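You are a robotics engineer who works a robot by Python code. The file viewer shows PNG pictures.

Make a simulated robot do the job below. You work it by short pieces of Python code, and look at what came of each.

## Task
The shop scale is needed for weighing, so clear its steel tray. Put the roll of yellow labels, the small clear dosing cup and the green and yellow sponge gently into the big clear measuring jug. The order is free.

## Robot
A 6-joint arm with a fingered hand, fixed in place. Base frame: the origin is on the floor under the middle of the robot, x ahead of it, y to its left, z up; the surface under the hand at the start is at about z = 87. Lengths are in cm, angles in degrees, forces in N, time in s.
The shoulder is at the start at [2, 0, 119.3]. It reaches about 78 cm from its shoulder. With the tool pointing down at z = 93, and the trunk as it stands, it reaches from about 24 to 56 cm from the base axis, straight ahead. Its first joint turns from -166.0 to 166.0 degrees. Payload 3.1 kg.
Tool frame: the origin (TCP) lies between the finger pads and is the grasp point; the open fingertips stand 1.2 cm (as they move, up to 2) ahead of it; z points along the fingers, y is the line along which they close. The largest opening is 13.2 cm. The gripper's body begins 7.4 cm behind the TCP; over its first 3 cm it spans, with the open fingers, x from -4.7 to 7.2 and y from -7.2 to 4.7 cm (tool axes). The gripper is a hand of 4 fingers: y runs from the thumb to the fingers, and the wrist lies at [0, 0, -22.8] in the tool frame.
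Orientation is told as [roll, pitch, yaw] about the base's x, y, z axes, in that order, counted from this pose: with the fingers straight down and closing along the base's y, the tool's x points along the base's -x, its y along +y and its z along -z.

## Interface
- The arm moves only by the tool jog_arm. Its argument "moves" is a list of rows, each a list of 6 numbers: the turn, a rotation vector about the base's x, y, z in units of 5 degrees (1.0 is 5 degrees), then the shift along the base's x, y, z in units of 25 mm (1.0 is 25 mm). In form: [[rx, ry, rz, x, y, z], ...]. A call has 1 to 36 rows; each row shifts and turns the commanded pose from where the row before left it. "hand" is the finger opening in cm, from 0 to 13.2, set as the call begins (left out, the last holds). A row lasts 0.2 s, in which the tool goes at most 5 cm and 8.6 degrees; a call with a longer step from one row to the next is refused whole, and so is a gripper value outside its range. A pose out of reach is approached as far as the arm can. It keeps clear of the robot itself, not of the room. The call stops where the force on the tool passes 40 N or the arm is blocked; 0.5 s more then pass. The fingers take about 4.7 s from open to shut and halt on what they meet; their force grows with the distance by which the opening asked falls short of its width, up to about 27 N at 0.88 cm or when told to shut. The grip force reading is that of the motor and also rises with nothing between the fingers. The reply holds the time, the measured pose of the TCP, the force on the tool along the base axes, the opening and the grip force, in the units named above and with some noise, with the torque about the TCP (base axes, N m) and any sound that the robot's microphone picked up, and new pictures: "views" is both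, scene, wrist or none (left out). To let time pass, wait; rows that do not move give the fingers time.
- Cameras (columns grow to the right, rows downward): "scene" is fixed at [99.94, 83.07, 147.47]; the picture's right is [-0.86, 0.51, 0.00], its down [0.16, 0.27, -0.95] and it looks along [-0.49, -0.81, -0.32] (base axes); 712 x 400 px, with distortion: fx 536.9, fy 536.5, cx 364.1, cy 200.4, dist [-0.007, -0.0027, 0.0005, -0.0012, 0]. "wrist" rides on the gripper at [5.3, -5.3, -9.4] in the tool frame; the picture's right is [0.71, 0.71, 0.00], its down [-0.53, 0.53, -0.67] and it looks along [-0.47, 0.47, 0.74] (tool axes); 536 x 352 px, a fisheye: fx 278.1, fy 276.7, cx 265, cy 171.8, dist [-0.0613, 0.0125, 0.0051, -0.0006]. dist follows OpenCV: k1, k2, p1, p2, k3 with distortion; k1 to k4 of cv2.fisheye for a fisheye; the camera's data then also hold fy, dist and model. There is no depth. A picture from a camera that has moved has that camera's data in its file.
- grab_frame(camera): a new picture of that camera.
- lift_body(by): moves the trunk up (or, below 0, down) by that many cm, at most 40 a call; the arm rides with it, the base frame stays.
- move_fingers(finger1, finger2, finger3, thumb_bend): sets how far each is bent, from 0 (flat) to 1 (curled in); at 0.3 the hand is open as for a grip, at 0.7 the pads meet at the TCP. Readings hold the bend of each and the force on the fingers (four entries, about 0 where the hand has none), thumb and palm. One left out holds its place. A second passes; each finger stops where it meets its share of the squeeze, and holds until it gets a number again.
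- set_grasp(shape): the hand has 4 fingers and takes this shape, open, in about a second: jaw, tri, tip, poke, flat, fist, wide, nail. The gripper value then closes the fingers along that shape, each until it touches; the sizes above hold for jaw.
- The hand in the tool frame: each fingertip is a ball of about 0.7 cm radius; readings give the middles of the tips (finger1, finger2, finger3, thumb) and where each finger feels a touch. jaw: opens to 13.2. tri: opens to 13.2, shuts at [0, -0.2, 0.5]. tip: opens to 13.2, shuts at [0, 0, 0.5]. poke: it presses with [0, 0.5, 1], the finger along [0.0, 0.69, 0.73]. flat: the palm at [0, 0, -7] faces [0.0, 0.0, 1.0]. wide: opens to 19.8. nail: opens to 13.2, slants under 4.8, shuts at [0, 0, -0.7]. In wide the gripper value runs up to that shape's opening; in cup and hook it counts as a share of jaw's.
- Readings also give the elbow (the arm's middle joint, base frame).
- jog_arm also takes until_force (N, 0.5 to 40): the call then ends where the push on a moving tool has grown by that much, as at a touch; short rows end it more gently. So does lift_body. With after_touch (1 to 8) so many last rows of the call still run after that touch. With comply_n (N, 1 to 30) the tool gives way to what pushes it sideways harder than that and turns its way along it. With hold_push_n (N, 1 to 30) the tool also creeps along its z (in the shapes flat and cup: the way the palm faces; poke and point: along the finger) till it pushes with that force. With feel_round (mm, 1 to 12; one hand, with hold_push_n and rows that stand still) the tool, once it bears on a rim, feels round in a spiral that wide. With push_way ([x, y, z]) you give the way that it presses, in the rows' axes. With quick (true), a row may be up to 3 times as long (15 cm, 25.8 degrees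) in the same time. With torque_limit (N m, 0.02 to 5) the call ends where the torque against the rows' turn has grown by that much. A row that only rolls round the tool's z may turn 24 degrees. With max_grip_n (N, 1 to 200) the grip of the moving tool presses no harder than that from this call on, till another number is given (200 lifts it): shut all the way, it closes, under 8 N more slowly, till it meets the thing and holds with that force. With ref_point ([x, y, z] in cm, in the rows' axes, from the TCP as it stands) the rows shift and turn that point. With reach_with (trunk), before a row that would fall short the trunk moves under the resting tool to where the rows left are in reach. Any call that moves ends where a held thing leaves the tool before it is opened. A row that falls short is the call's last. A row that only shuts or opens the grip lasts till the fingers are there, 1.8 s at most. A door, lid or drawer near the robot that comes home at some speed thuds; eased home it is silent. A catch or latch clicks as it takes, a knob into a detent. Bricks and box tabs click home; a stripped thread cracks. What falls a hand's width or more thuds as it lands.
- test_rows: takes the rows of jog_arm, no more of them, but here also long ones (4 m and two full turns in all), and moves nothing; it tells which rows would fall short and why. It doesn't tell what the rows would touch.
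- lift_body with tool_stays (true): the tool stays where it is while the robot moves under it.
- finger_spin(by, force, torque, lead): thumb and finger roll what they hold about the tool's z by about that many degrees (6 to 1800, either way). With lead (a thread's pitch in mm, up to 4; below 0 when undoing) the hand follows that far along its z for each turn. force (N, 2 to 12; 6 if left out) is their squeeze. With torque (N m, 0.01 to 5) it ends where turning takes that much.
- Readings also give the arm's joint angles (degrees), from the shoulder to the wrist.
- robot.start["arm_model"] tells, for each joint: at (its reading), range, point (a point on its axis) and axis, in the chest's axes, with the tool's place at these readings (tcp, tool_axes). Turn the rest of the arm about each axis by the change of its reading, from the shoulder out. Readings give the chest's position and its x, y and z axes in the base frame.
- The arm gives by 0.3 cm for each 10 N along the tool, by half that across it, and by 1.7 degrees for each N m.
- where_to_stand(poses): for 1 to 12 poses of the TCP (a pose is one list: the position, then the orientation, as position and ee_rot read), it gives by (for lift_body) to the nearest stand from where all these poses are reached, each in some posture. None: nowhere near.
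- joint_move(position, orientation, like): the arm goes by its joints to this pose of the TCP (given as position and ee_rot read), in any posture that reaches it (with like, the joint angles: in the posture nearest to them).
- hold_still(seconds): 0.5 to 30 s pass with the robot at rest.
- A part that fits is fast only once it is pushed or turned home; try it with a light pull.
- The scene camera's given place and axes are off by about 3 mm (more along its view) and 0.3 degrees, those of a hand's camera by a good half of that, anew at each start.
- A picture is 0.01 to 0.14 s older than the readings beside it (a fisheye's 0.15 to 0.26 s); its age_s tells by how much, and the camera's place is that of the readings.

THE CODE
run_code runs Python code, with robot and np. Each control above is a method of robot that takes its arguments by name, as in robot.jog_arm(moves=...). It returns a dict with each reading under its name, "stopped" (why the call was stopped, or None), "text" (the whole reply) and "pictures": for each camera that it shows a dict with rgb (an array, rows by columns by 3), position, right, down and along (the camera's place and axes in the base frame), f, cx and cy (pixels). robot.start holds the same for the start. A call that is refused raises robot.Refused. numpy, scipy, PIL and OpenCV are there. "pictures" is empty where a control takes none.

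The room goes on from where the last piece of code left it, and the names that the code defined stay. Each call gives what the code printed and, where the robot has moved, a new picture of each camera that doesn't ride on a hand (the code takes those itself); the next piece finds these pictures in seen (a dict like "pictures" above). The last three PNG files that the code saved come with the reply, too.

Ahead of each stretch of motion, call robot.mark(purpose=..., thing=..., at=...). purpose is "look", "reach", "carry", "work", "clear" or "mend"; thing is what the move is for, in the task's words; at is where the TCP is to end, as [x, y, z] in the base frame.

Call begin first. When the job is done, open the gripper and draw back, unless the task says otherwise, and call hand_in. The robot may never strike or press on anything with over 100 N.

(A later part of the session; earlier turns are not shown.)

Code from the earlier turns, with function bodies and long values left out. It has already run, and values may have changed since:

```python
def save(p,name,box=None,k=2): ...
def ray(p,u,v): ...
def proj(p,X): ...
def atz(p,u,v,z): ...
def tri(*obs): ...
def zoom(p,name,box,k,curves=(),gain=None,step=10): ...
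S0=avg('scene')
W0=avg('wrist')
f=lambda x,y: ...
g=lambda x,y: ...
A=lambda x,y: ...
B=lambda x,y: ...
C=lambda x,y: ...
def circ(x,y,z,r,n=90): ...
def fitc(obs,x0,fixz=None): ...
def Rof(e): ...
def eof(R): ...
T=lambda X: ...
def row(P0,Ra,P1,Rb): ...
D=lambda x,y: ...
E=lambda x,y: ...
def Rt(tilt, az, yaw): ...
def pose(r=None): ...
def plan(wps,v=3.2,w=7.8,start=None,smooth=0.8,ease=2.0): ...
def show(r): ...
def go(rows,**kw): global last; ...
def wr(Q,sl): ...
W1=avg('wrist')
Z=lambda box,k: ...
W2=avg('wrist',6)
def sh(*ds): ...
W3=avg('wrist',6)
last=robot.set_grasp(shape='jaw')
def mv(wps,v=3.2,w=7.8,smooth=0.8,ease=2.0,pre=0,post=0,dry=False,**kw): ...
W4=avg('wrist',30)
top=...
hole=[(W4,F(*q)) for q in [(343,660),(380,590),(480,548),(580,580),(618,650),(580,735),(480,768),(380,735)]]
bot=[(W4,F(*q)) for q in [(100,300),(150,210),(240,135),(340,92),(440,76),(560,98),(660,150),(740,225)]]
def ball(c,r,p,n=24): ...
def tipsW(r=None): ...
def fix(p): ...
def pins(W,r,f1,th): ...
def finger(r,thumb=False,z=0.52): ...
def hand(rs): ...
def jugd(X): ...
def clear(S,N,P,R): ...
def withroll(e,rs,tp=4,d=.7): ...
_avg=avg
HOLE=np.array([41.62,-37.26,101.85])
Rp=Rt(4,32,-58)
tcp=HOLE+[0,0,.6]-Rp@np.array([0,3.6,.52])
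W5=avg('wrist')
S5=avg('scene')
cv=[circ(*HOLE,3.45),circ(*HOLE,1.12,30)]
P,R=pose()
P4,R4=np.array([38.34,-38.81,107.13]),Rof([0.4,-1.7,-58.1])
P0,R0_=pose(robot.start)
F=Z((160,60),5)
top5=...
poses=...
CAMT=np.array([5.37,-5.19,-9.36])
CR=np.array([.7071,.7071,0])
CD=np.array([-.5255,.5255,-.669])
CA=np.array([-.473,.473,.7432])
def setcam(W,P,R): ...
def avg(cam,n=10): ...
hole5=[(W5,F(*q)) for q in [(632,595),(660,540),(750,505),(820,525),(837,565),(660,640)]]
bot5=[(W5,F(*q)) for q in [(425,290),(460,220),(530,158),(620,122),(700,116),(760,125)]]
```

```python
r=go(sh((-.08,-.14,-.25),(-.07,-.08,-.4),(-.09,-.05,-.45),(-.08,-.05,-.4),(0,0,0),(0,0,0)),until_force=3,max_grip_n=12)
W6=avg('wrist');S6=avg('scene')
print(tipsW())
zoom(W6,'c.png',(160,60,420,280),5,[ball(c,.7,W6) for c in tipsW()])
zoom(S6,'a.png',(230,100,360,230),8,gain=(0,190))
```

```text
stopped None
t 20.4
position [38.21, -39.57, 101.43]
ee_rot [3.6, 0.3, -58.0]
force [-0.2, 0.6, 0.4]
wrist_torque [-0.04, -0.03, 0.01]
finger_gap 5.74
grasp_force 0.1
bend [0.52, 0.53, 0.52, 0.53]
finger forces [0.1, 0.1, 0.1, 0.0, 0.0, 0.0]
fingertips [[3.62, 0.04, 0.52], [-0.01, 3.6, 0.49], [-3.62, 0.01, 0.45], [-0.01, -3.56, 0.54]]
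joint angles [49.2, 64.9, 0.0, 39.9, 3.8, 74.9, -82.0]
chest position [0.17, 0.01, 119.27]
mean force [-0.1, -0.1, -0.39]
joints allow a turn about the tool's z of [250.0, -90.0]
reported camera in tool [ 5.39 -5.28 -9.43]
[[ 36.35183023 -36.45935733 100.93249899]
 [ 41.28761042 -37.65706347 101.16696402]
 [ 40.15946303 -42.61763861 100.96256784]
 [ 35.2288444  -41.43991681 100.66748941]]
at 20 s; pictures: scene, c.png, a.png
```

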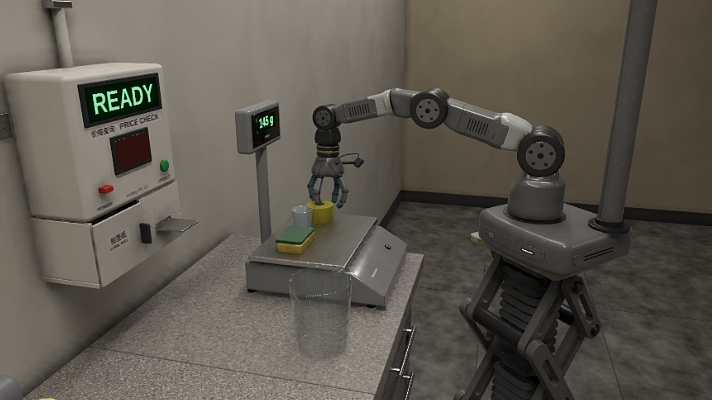

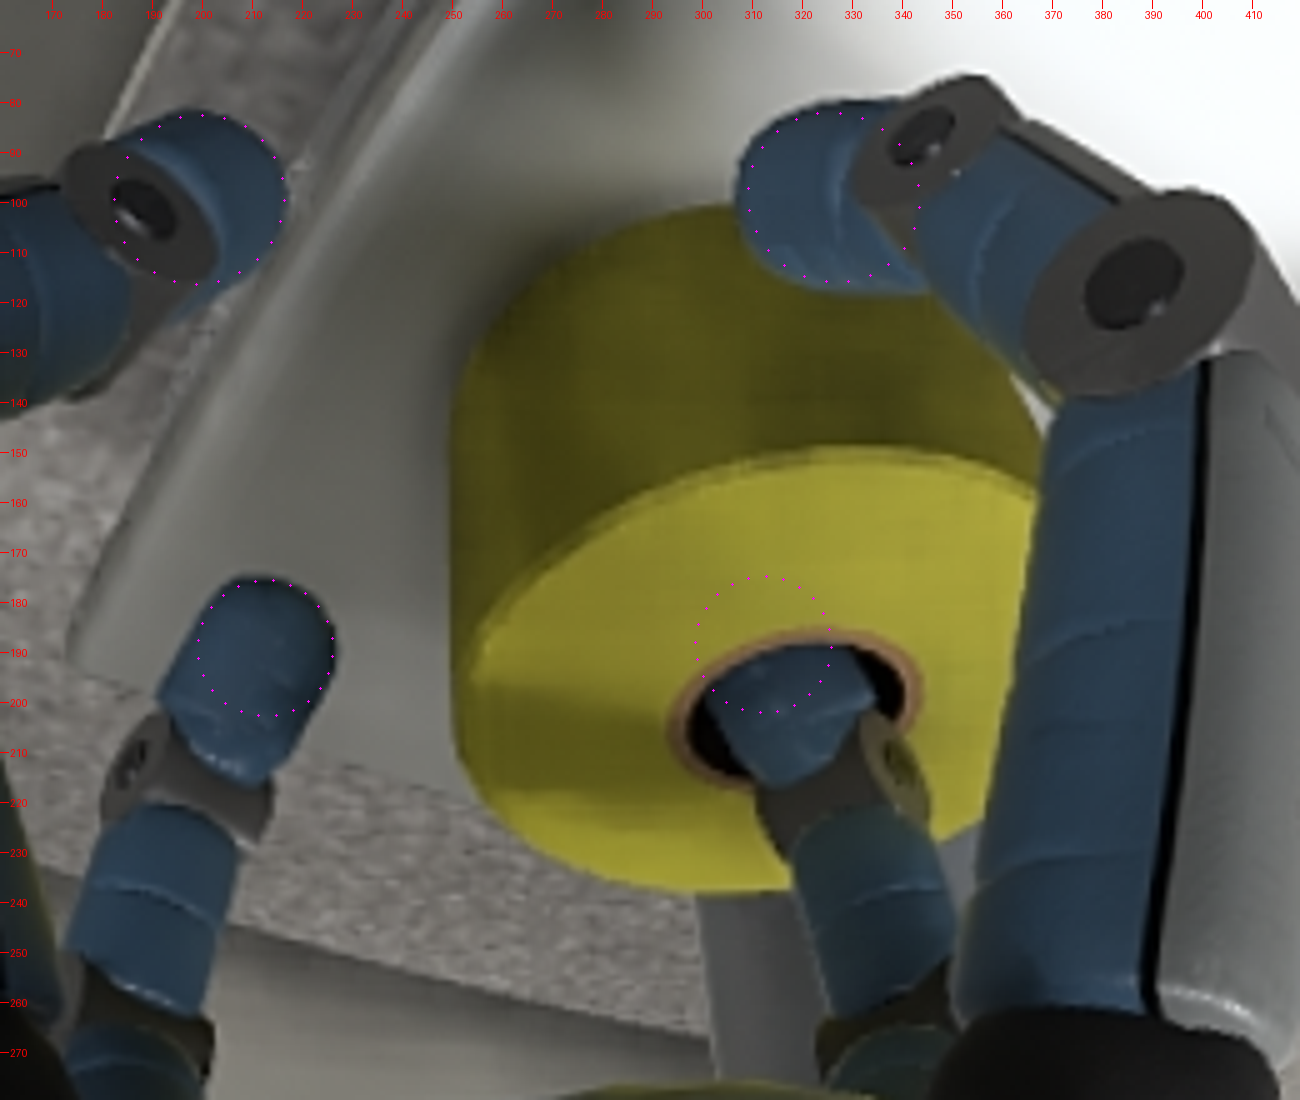

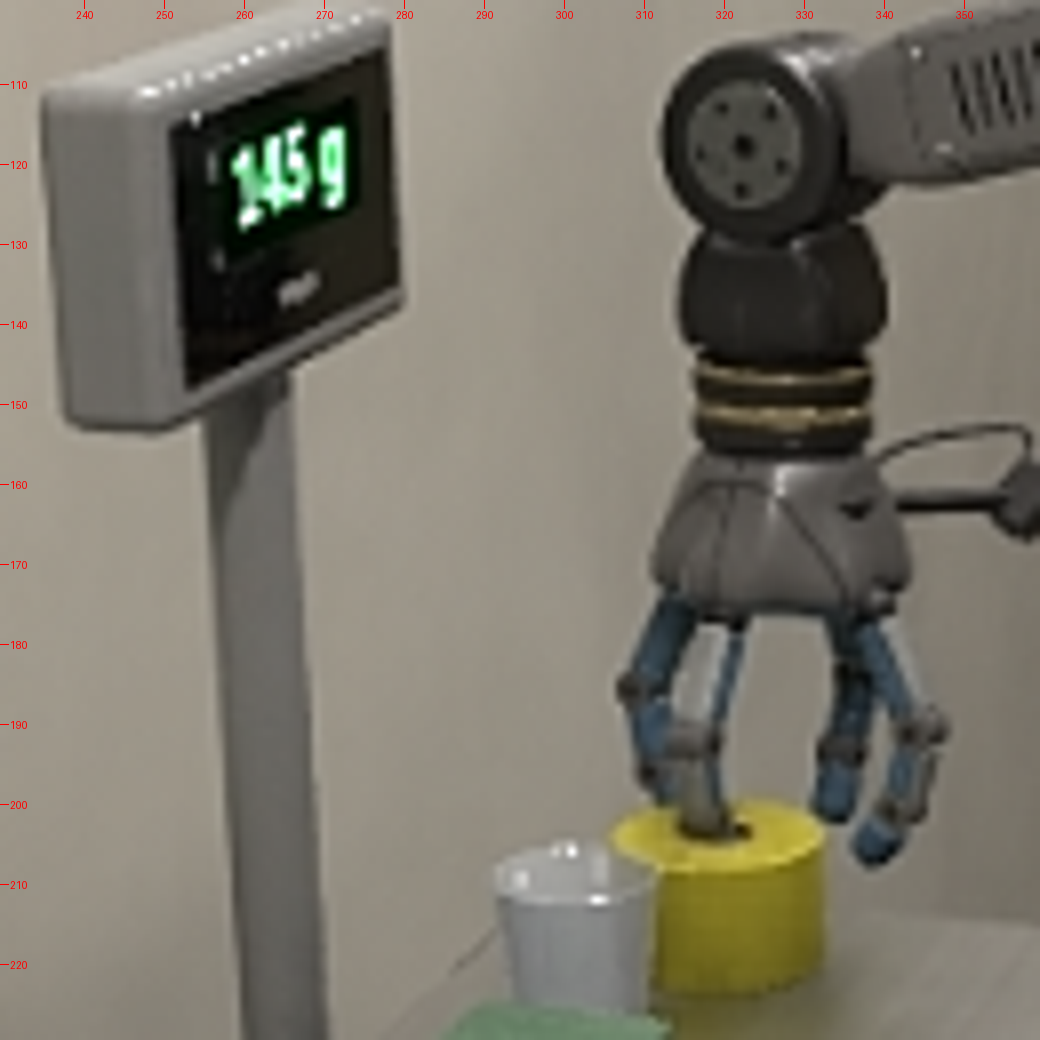

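```python
last=robot.move_fingers(finger1=0.66,finger2=0.555,finger3=0.66,thumb_bend=0.70); show(last)
W7=avg('wrist');S7=avg('scene')
print(tipsW())
zoom(W7,'c.png',(100,60,440,300),4,[ball(c,.7,W7) for c in tipsW()])
zoom(S7,'a.png',(230,100,360,230),8,gain=(0,190))
```

```text
stopped None
t 21.7
position [38.21, -39.56, 101.47]
ee_rot [3.7, 0.3, -58.2]
force [-0.8, 0.4, 0.2]
wrist_torque [0.03, -0.02, 0.01]
finger_gap 1.53
grasp_force 0.6
bend [0.58, 0.55, 0.58, 0.67]
finger forces [0.0, 0.8, 0.1, 0.0, 0.0, 0.1]
fingertips [[2.48, -0.06, 0.64], [-0.03, 3.15, 0.56], [-2.48, 0.04, 0.73], [0.0, -1.73, 0.78]]
joint angles [49.2, 64.8, 0.0, 39.9, 3.8, 74.9, -82.1]
chest position [0.16, 0.02, 119.27]
mean force [0.35, 0.08, -0.02]
touch [None, [0.06, 4.77, -0.21], None, None]
reported camera in tool [ 5.37 -5.29 -9.43]
[[ 36.88560857 -37.45922353 100.84045606]
 [ 40.92712269 -37.90842016 101.11429182]
 [ 39.58879171 -41.6186163  100.73112765]
 [ 36.7830742  -40.43924833 100.57999712]]
at 22 s; pictures: scene, c.png, a.png
```

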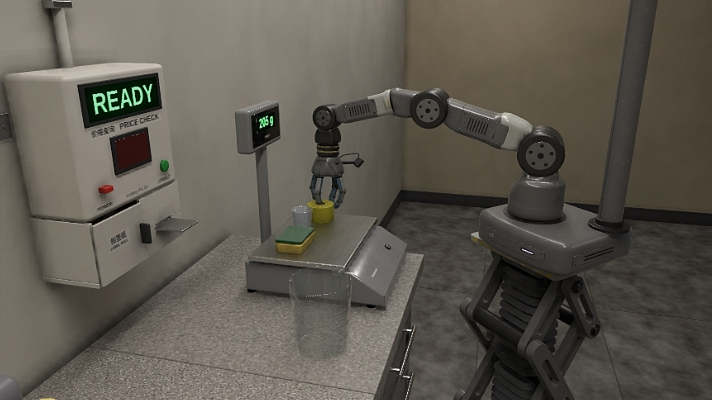

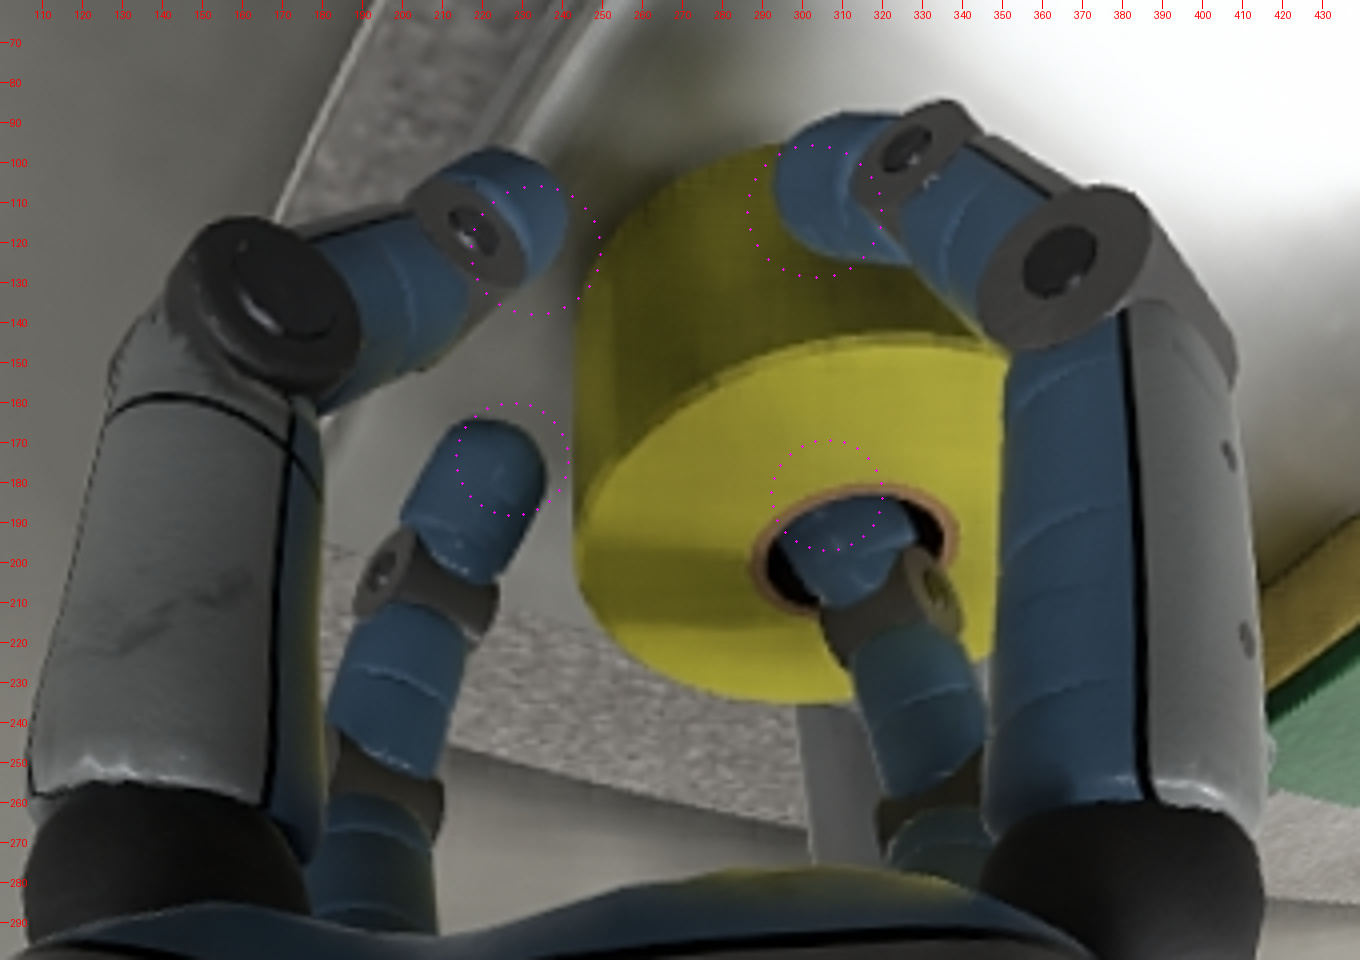

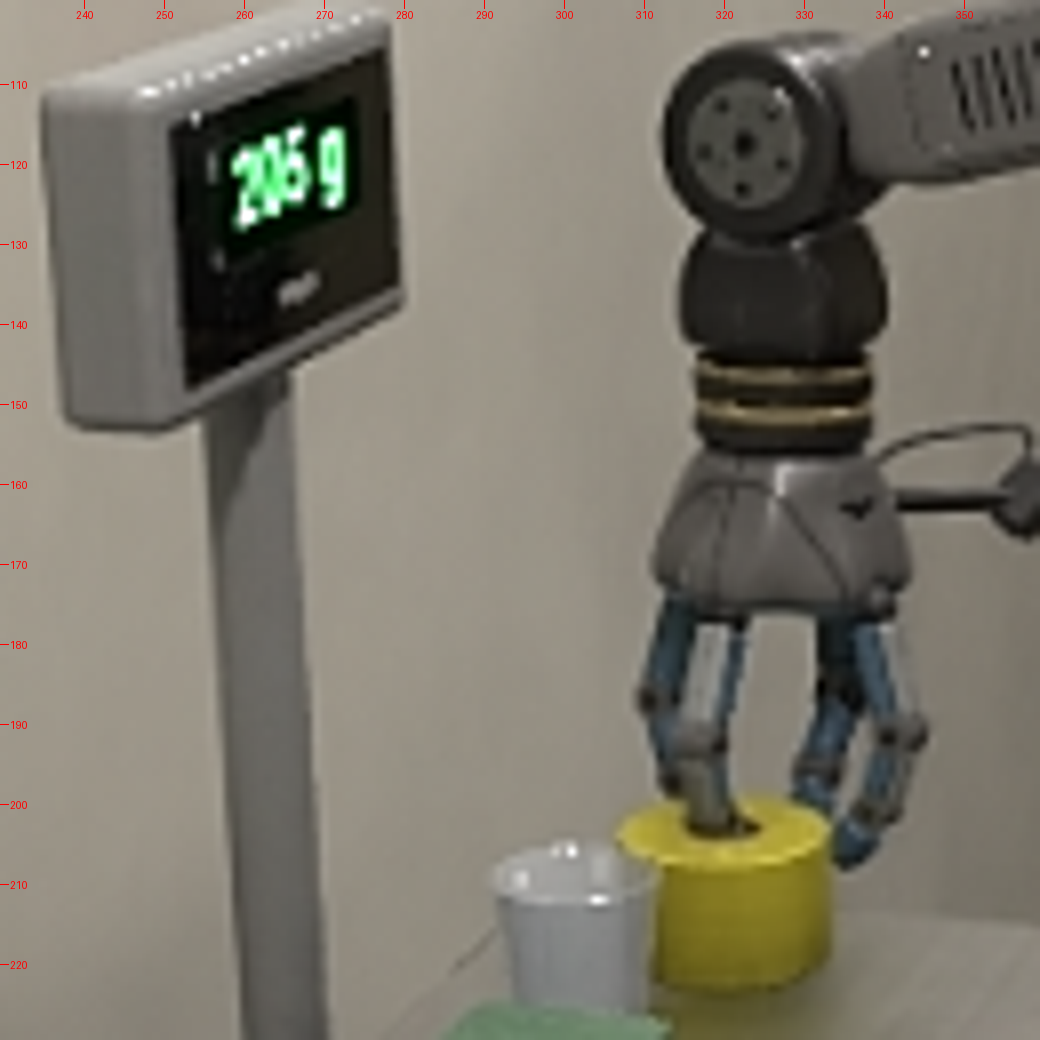

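```python
last=robot.hold_still(seconds=0.8); show(last)
W7=avg('wrist');S7=avg('scene')
print(tipsW())
zoom(W7,'c.png',(100,60,440,300),4,[ball(c,.7,W7) for c in tipsW()])
zoom(S7,'a.png',(230,100,360,230),8,gain=(0,190))
```

```text
stopped None
t 22.5
position [38.2, -39.57, 101.43]
ee_rot [3.5, 0.2, -58.1]
force [0.1, -0.3, -0.5]
wrist_torque [0.02, -0.04, -0.05]
finger_gap 0.08
grasp_force 0.9
bend [0.65, 0.54, 0.65, 0.7]
finger forces [0.5, 0.4, 0.5, 0.1, 0.1, 0.1]
fingertips [[1.4, 0.04, 0.59], [0.03, 3.33, 0.48], [-1.35, -0.03, 0.61], [0.02, -0.7, 0.61]]
joint angles [49.2, 64.9, 0.0, 39.9, 3.8, 74.9, -82.0]
chest position [0.16, 0.01, 119.27]
mean force [-0.16, -0.37, 0.11]
touch [[1.12, 0.52, 0.55], [-0.06, 2.72, 0.55], [-1.12, 0.52, 0.56], None]
reported camera in tool [ 5.36 -5.31 -9.43]
[[ 37.52358339 -38.3395772  100.8484329 ]
 [ 41.03031851 -37.7718112  101.15429333]
 [ 38.91845465 -40.71043977 100.81459766]
 [ 37.62667301 -39.90062773 100.77847758]]
at 22 s; pictures: scene, c.png, a.png
```

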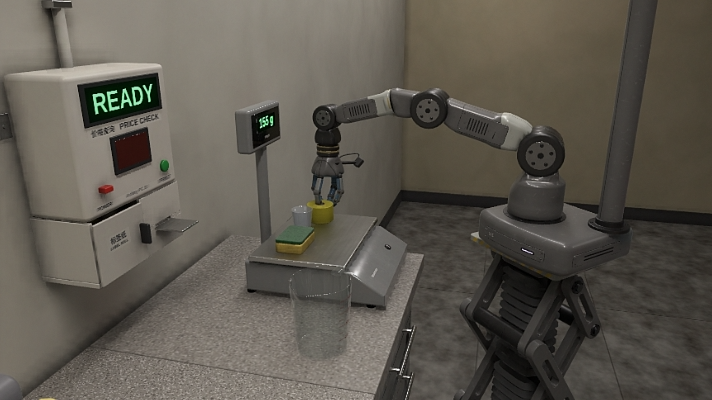

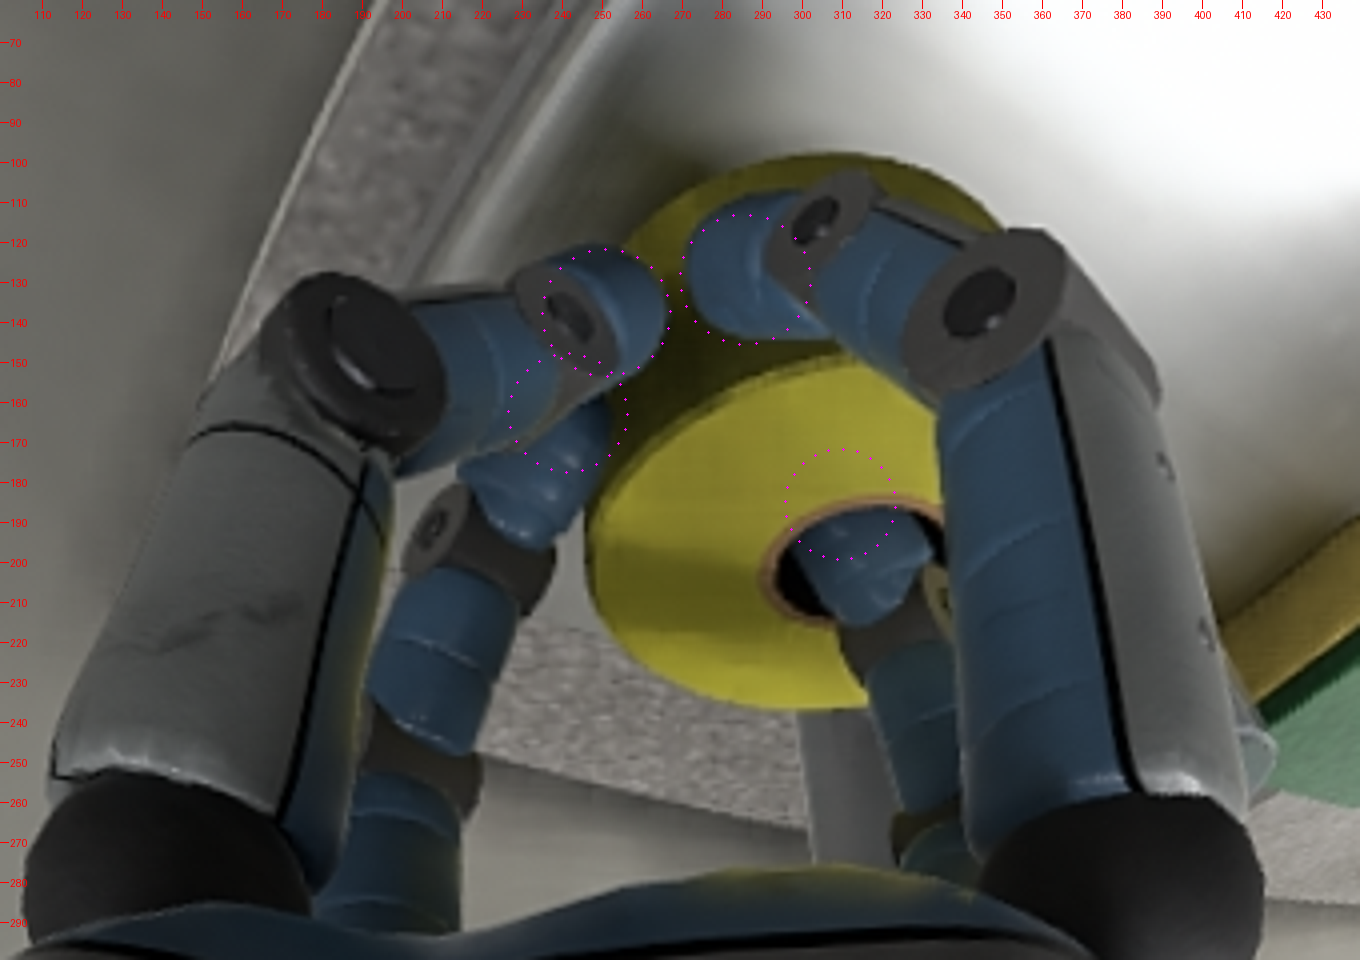

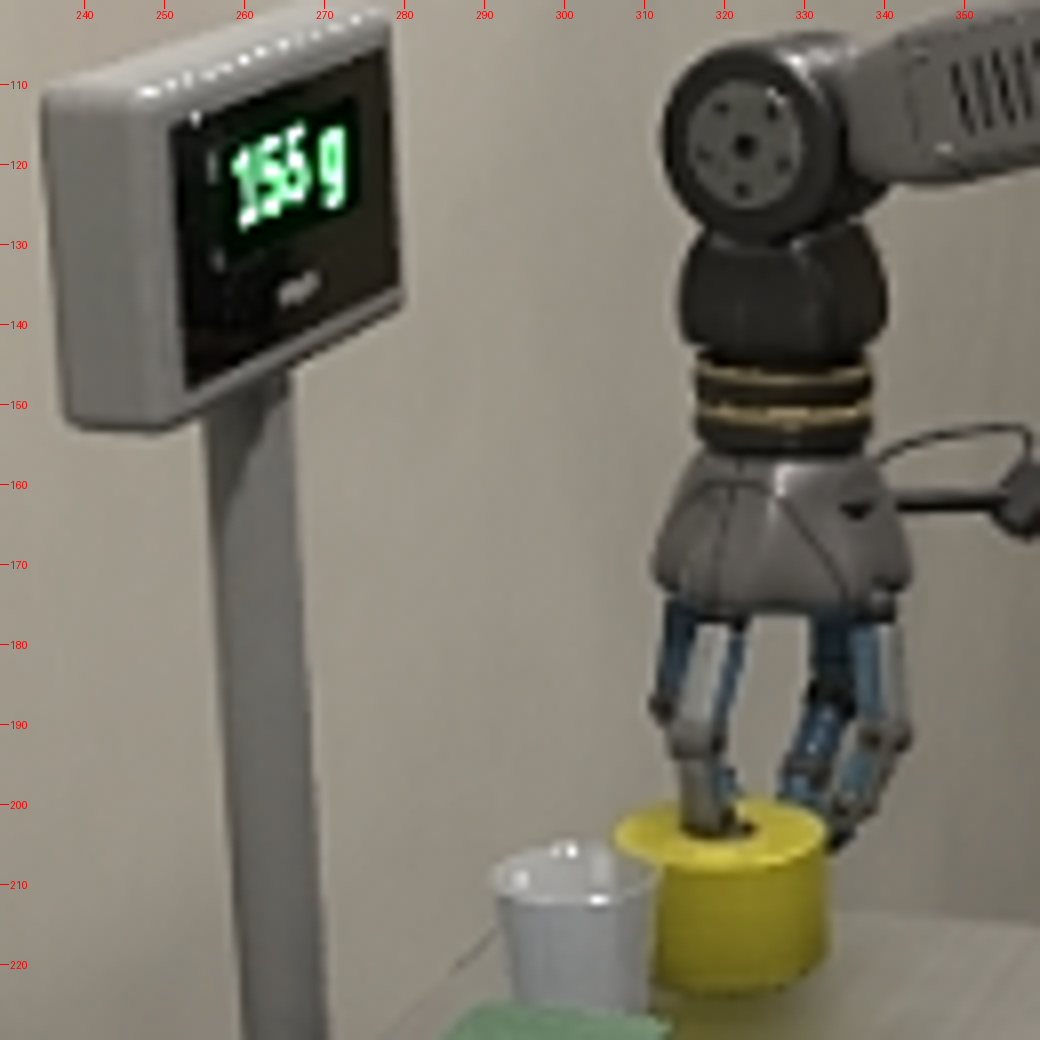

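```python
last=robot.move_fingers(finger2=0.70,thumb_bend=0.75); show(last)
W7=avg('wrist');S7=avg('scene')
print(tipsW())
zoom(W7,'c.png',(100,60,440,300),4,[ball(c,.7,W7) for c in tipsW()])
zoom(S7,'a.png',(230,100,360,230),8,gain=(0,190))
```

```text
stopped None
t 23.4
position [38.2, -39.57, 101.47]
ee_rot [3.7, 0.3, -58.1]
force [-1.2, -0.2, 0.9]
wrist_torque [0.04, -0.03, 0.02]
finger_gap 0.0
grasp_force 2.2
bend [0.66, 0.54, 0.66, 0.73]
finger forces [0.6, 1.7, 0.5, 0.0, 1.1, 0.0]
fingertips [[1.3, -0.02, 0.46], [-0.01, 3.29, 0.72], [-1.28, -0.01, 0.63], [0.03, -0.1, 0.19]]
joint angles [49.2, 64.8, 0.0, 39.9, 3.8, 74.9, -82.1]
chest position [0.15, 0.01, 119.27]
mean force [-0.22, -0.4, 0.02]
touch [[0.89, 0.5, 0.58], [0.01, 2.67, 0.69], [-1.0, 0.49, 0.66], [0.0, 0.51, 0.19]]
reported camera in tool [ 5.38 -5.28 -9.43]
[[ 37.52002346 -38.45916579 101.01648123]
 [ 41.03062467 -37.81674824 100.96376663]
 [ 38.90069373 -40.63766089 100.83397443]
 [ 38.10929375 -39.58991412 101.27410257]]
at 23 s; pictures: scene, c.png, a.png
```

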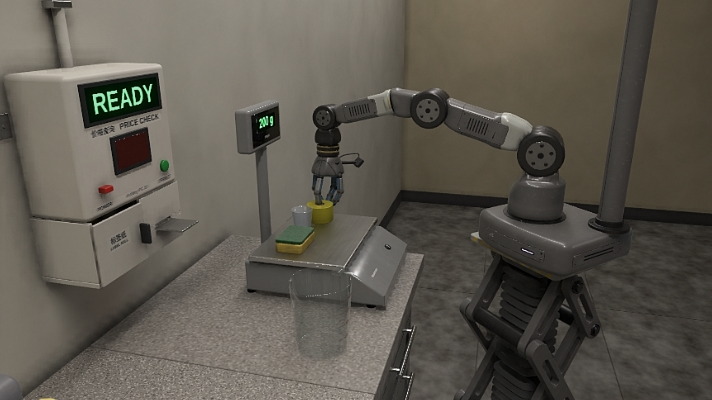

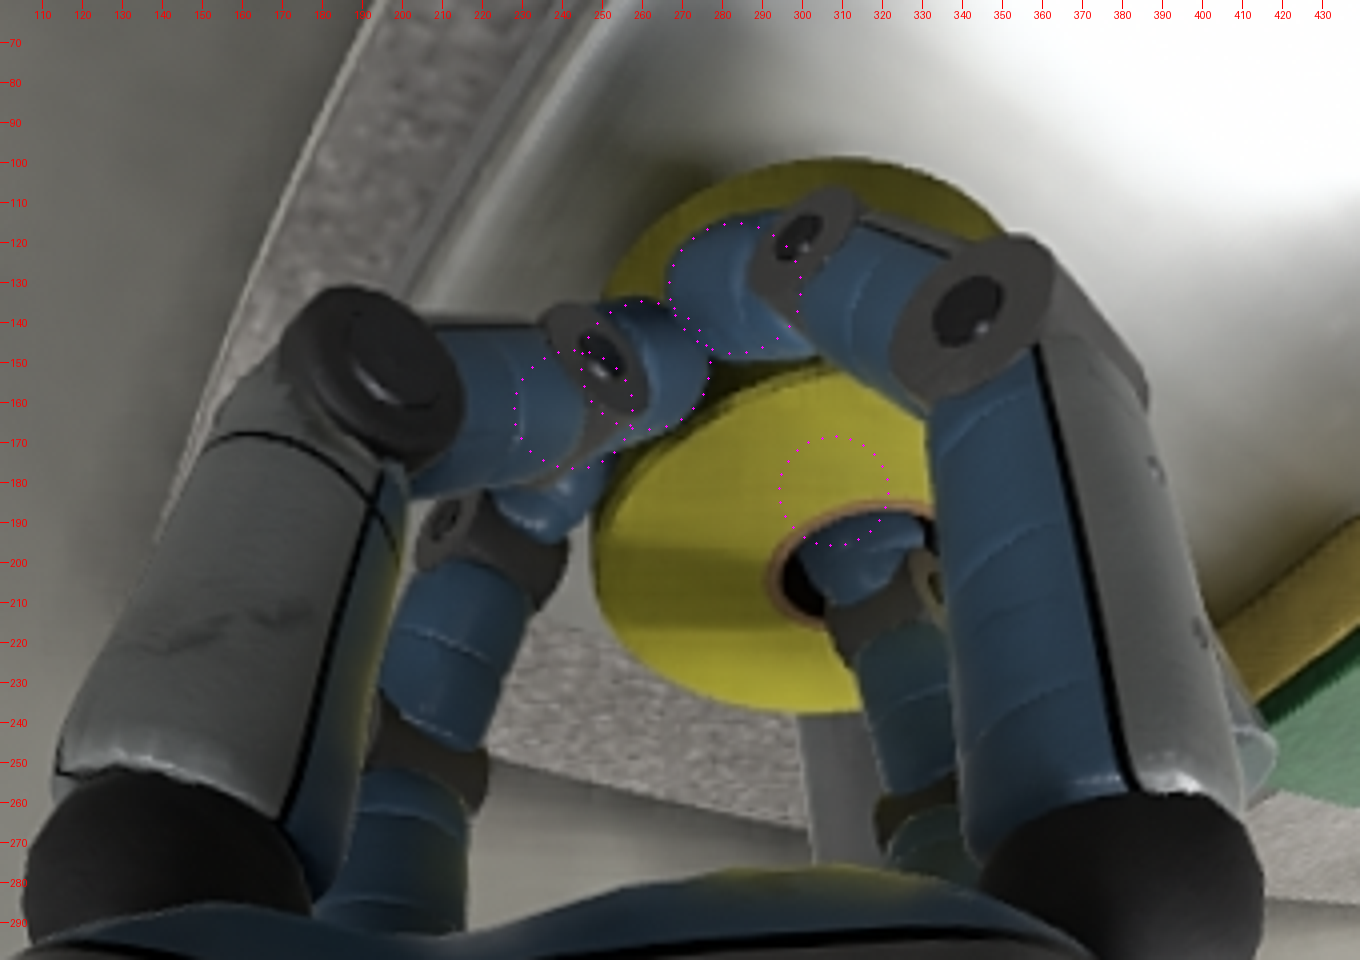

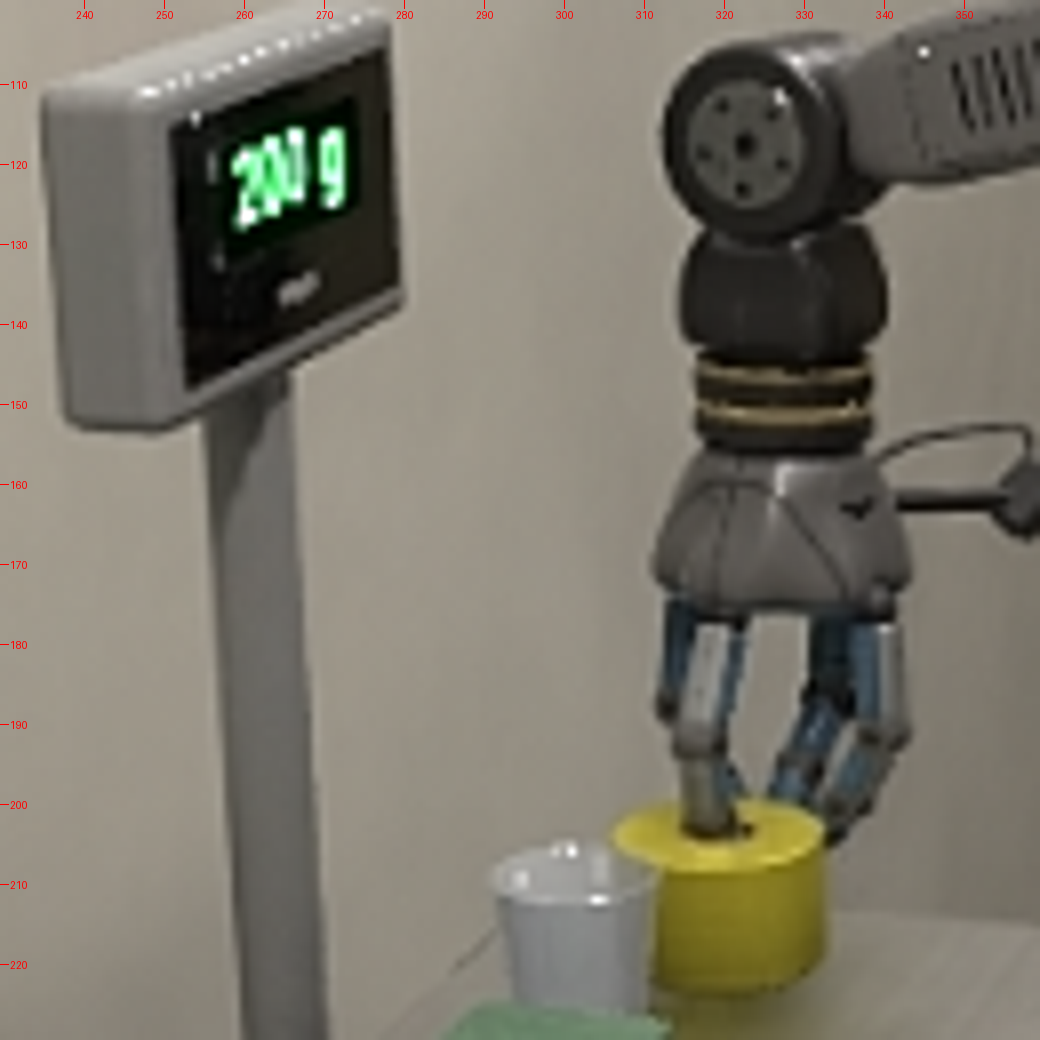

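```python
last=robot.hold_still(seconds=0.8); show(last)
```

```text
stopped None
t 24.2
position [38.19, -39.57, 101.46]
ee_rot [3.7, 0.3, -58.1]
force [0.1, 0.0, 1.3]
wrist_torque [0.0, -0.01, 0.0]
finger_gap 0.0
grasp_force 1.4
bend [0.66, 0.54, 0.66, 0.75]
finger forces [0.6, 1.6, 0.6, 0.0, 1.1, 0.1]
fingertips [[1.25, -0.02, 0.63], [-0.01, 3.29, 0.72], [-1.28, -0.01, 0.63], [0.03, -0.1, 0.19]]
joint angles [49.2, 64.8, 0.0, 39.9, 3.8, 74.9, -82.1]
chest position [0.15, 0.01, 119.27]
mean force [-0.45, -0.1, 0.46]
touch [[0.91, 0.54, 0.65], [-0.04, 2.7, 0.67], [-0.97, 0.48, 0.56], [0.01, 0.49, 0.22]]
at 24 s; pictures: scene
```

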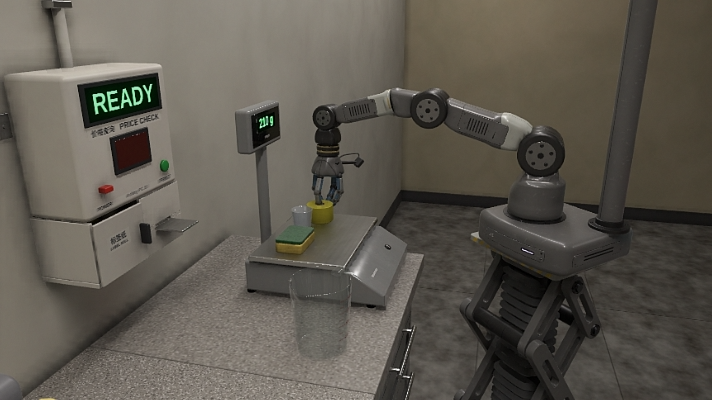

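```python
last=robot.move_fingers(finger2=0.75); show(last); print(last['text'][-400:])
W7=avg('wrist');S7=avg('scene')
print(tipsW())
zoom(W7,'c.png',(100,60,440,300),4,[ball(c,.7,W7) for c in tipsW()])
zoom(S7,'a.png',(230,100,360,230),8,gain=(0,190))
```

```text
stopped None
t 25.2
position [38.2, -39.57, 101.45]
ee_rot [3.7, 0.3, -58.1]
force [-0.8, -0.1, 0.3]
wrist_torque [0.06, -0.03, -0.01]
finger_gap 0.05
grasp_force 3.9
bend [0.66, 0.52, 0.66, 0.79]
finger forces [0.0, 3.4, 0.1, 0.1, 4.2, 0.0]
fingertips [[1.31, -0.02, 0.45], [0.03, 3.35, 0.91], [-1.45, 0.01, 0.55], [0.01, 0.29, -0.2]]
joint angles [49.2, 64.8, 0.0, 39.9, 3.9, 74.9, -82.1]
chest position [0.15, 0.01, 119.27]
mean force [-0.45, -0.33, 0.31]
touch [None, [0.01, 2.79, 0.82], None, [-0.07, 0.85, -0.12]]
2, 0.0]
fingertips: [[1.31, -0.02, 0.45], [0.03, 3.35, 0.91], [-1.45, 0.01, 0.55], [0.01, 0.29, -0.2]]
touch: [-, [0.01, 2.79, 0.82], -, [-0.07, 0.85, -0.12]]
joint angles: [49.2, 64.8, 0.0, 39.9, 3.9, 74.9, -82.1]
elbow: [19.5, -20.17, 128.05]
trunk travel left (down, up): [-31.7, 6.8]
chest position: [0.15, 0.01, 119.27]
chest axes: [[1.0, 0.0, -0.001], [0.0, 1.0, 0.0004], [0.001, -0.0004, 1.0]]
reported camera in tool [ 5.38 -5.28 -9.44]
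[[ 37.5142189  -38.45106157 101.00651261]
 [ 41.07021502 -37.74384476 100.75824658]
 [ 39.00331263 -40.77452608 100.8942071 ]
 [ 38.43005108 -39.41637335 101.66834686]]
at 25 s; pictures: scene, c.png, a.png
```

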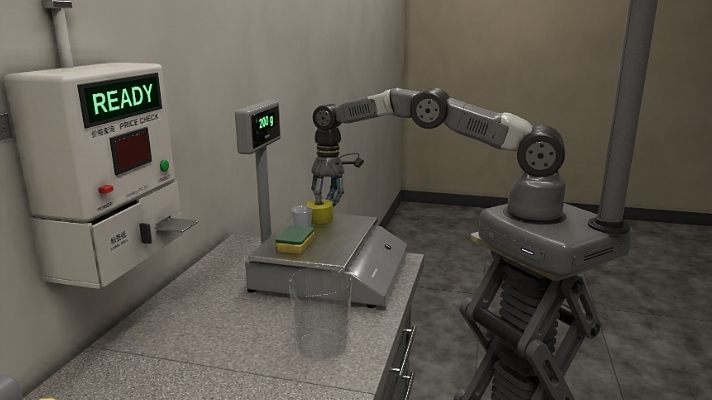

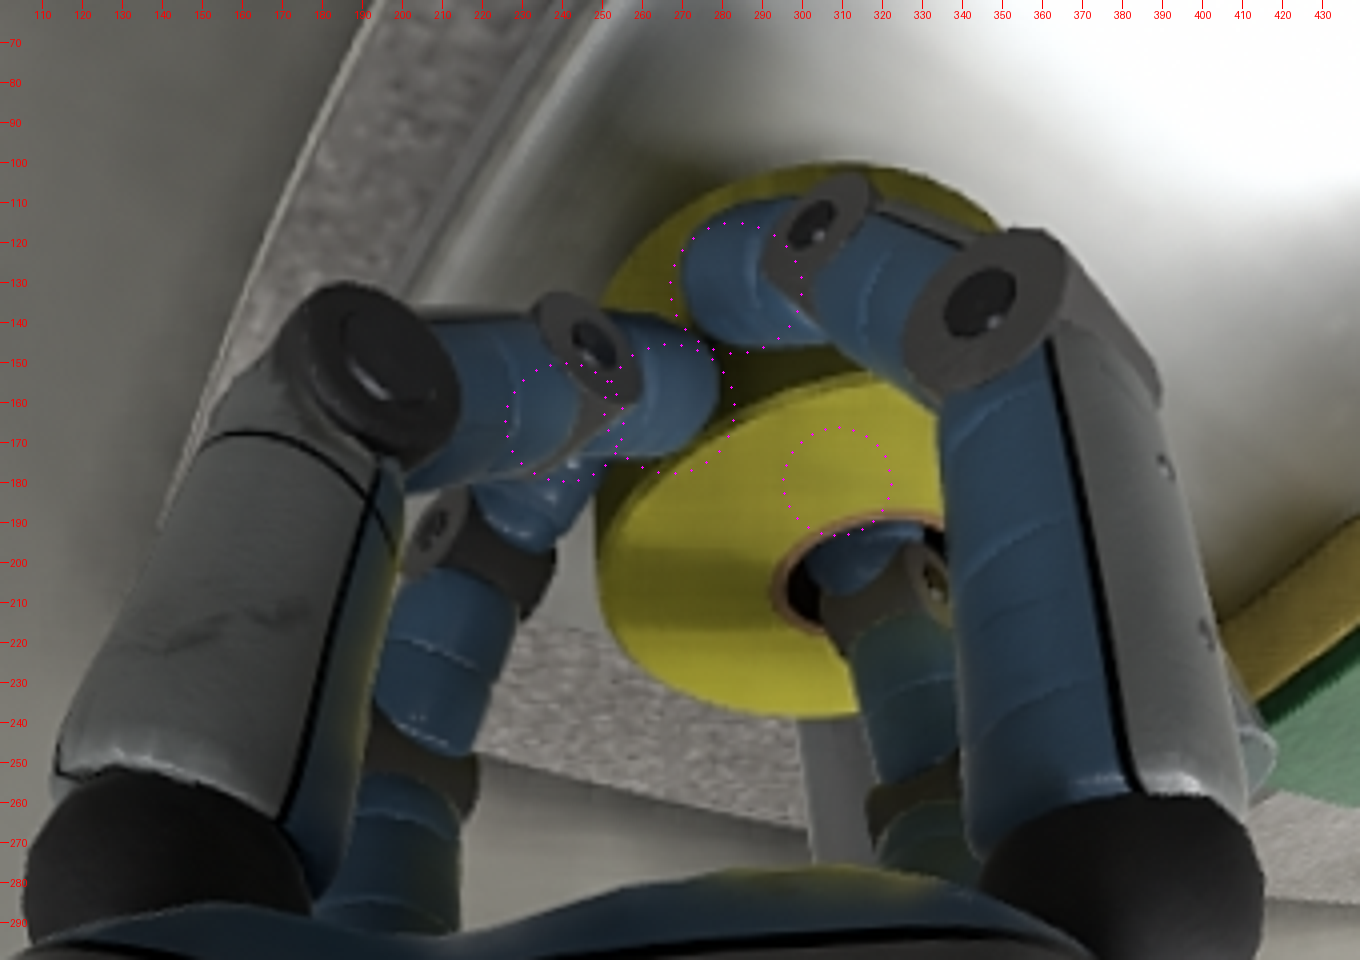

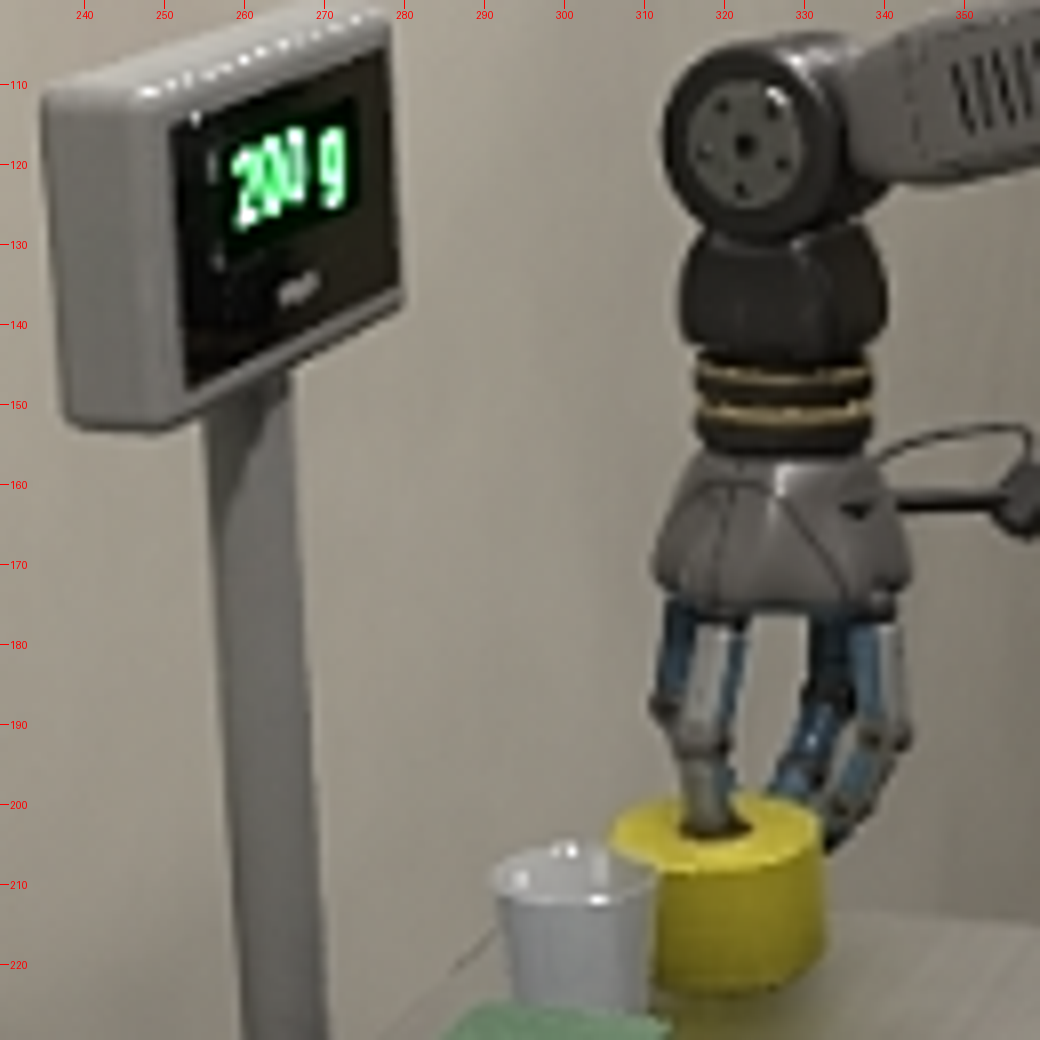

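```python
last=robot.move_fingers(finger1=0.69,finger2=0.70,finger3=0.69,thumb_bend=0.68); show(last)
last=robot.hold_still(seconds=0.6); show(last)
W7=avg('wrist');S7=avg('scene')
print(tipsW())
zoom(W7,'c.png',(100,60,440,300),4,[ball(c,.7,W7) for c in tipsW()])
zoom(S7,'a.png',(230,100,360,230),8,gain=(0,190))
```

```text
stopped None
t 26.4
position [38.22, -39.55, 101.41]
ee_rot [3.6, 0.3, -58.2]
force [0.1, -0.2, 0.3]
wrist_torque [0.01, 0.0, 0.02]
finger_gap 0.04
grasp_force 2.9
bend [0.69, 0.53, 0.68, 0.68]
finger forces [1.0, 3.2, 2.2, 0.0, 0.0, 0.0]
fingertips [[0.84, -0.04, 0.53], [0.03, 3.34, 0.92], [-0.85, -0.01, 0.55], [0.04, -1.24, 0.85]]
joint angles [49.1, 64.9, 0.0, 39.9, 3.8, 74.9, -82.0]
chest position [0.17, 0.01, 119.27]
mean force [-0.3, -0.06, 0.37]
touch [[0.66, 0.57, 0.61], [-0.04, 2.82, 0.79], [-0.68, 0.45, 0.62], None]
stopped None
t 27.0
position [38.21, -39.56, 101.42]
ee_rot [3.6, 0.3, -58.2]
force [0.3, 0.5, -0.1]
wrist_torque [0.02, 0.0, 0.03]
finger_gap 0.23
grasp_force 3.0
bend [0.68, 0.54, 0.68, 0.69]
finger forces [1.0, 3.1, 2.3, 0.0, 0.0, 0.0]
fingertips [[1.03, -0.01, 0.6], [-0.07, 3.19, 0.86], [-1.01, 0.0, 0.61], [-0.03, -1.39, 0.75]]
joint angles [49.2, 64.9, 0.0, 39.9, 3.8, 74.9, -82.1]
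chest position [0.16, 0.01, 119.27]
mean force [0.15, 0.16, 0.13]
touch [[0.95, 0.51, 0.72], [-0.06, 2.66, 0.87], [-0.83, 0.43, 0.65], None]
reported camera in tool [ 5.36 -5.3  -9.44]
[[ 37.689126   -38.66736146 100.82595732]
 [ 40.99677281 -37.91043609 100.76164127]
 [ 38.77309109 -40.39548713 100.80592372]
 [ 37.08450657 -40.28798445 100.58405551]]
at 27 s; pictures: scene, c.png, a.png
```

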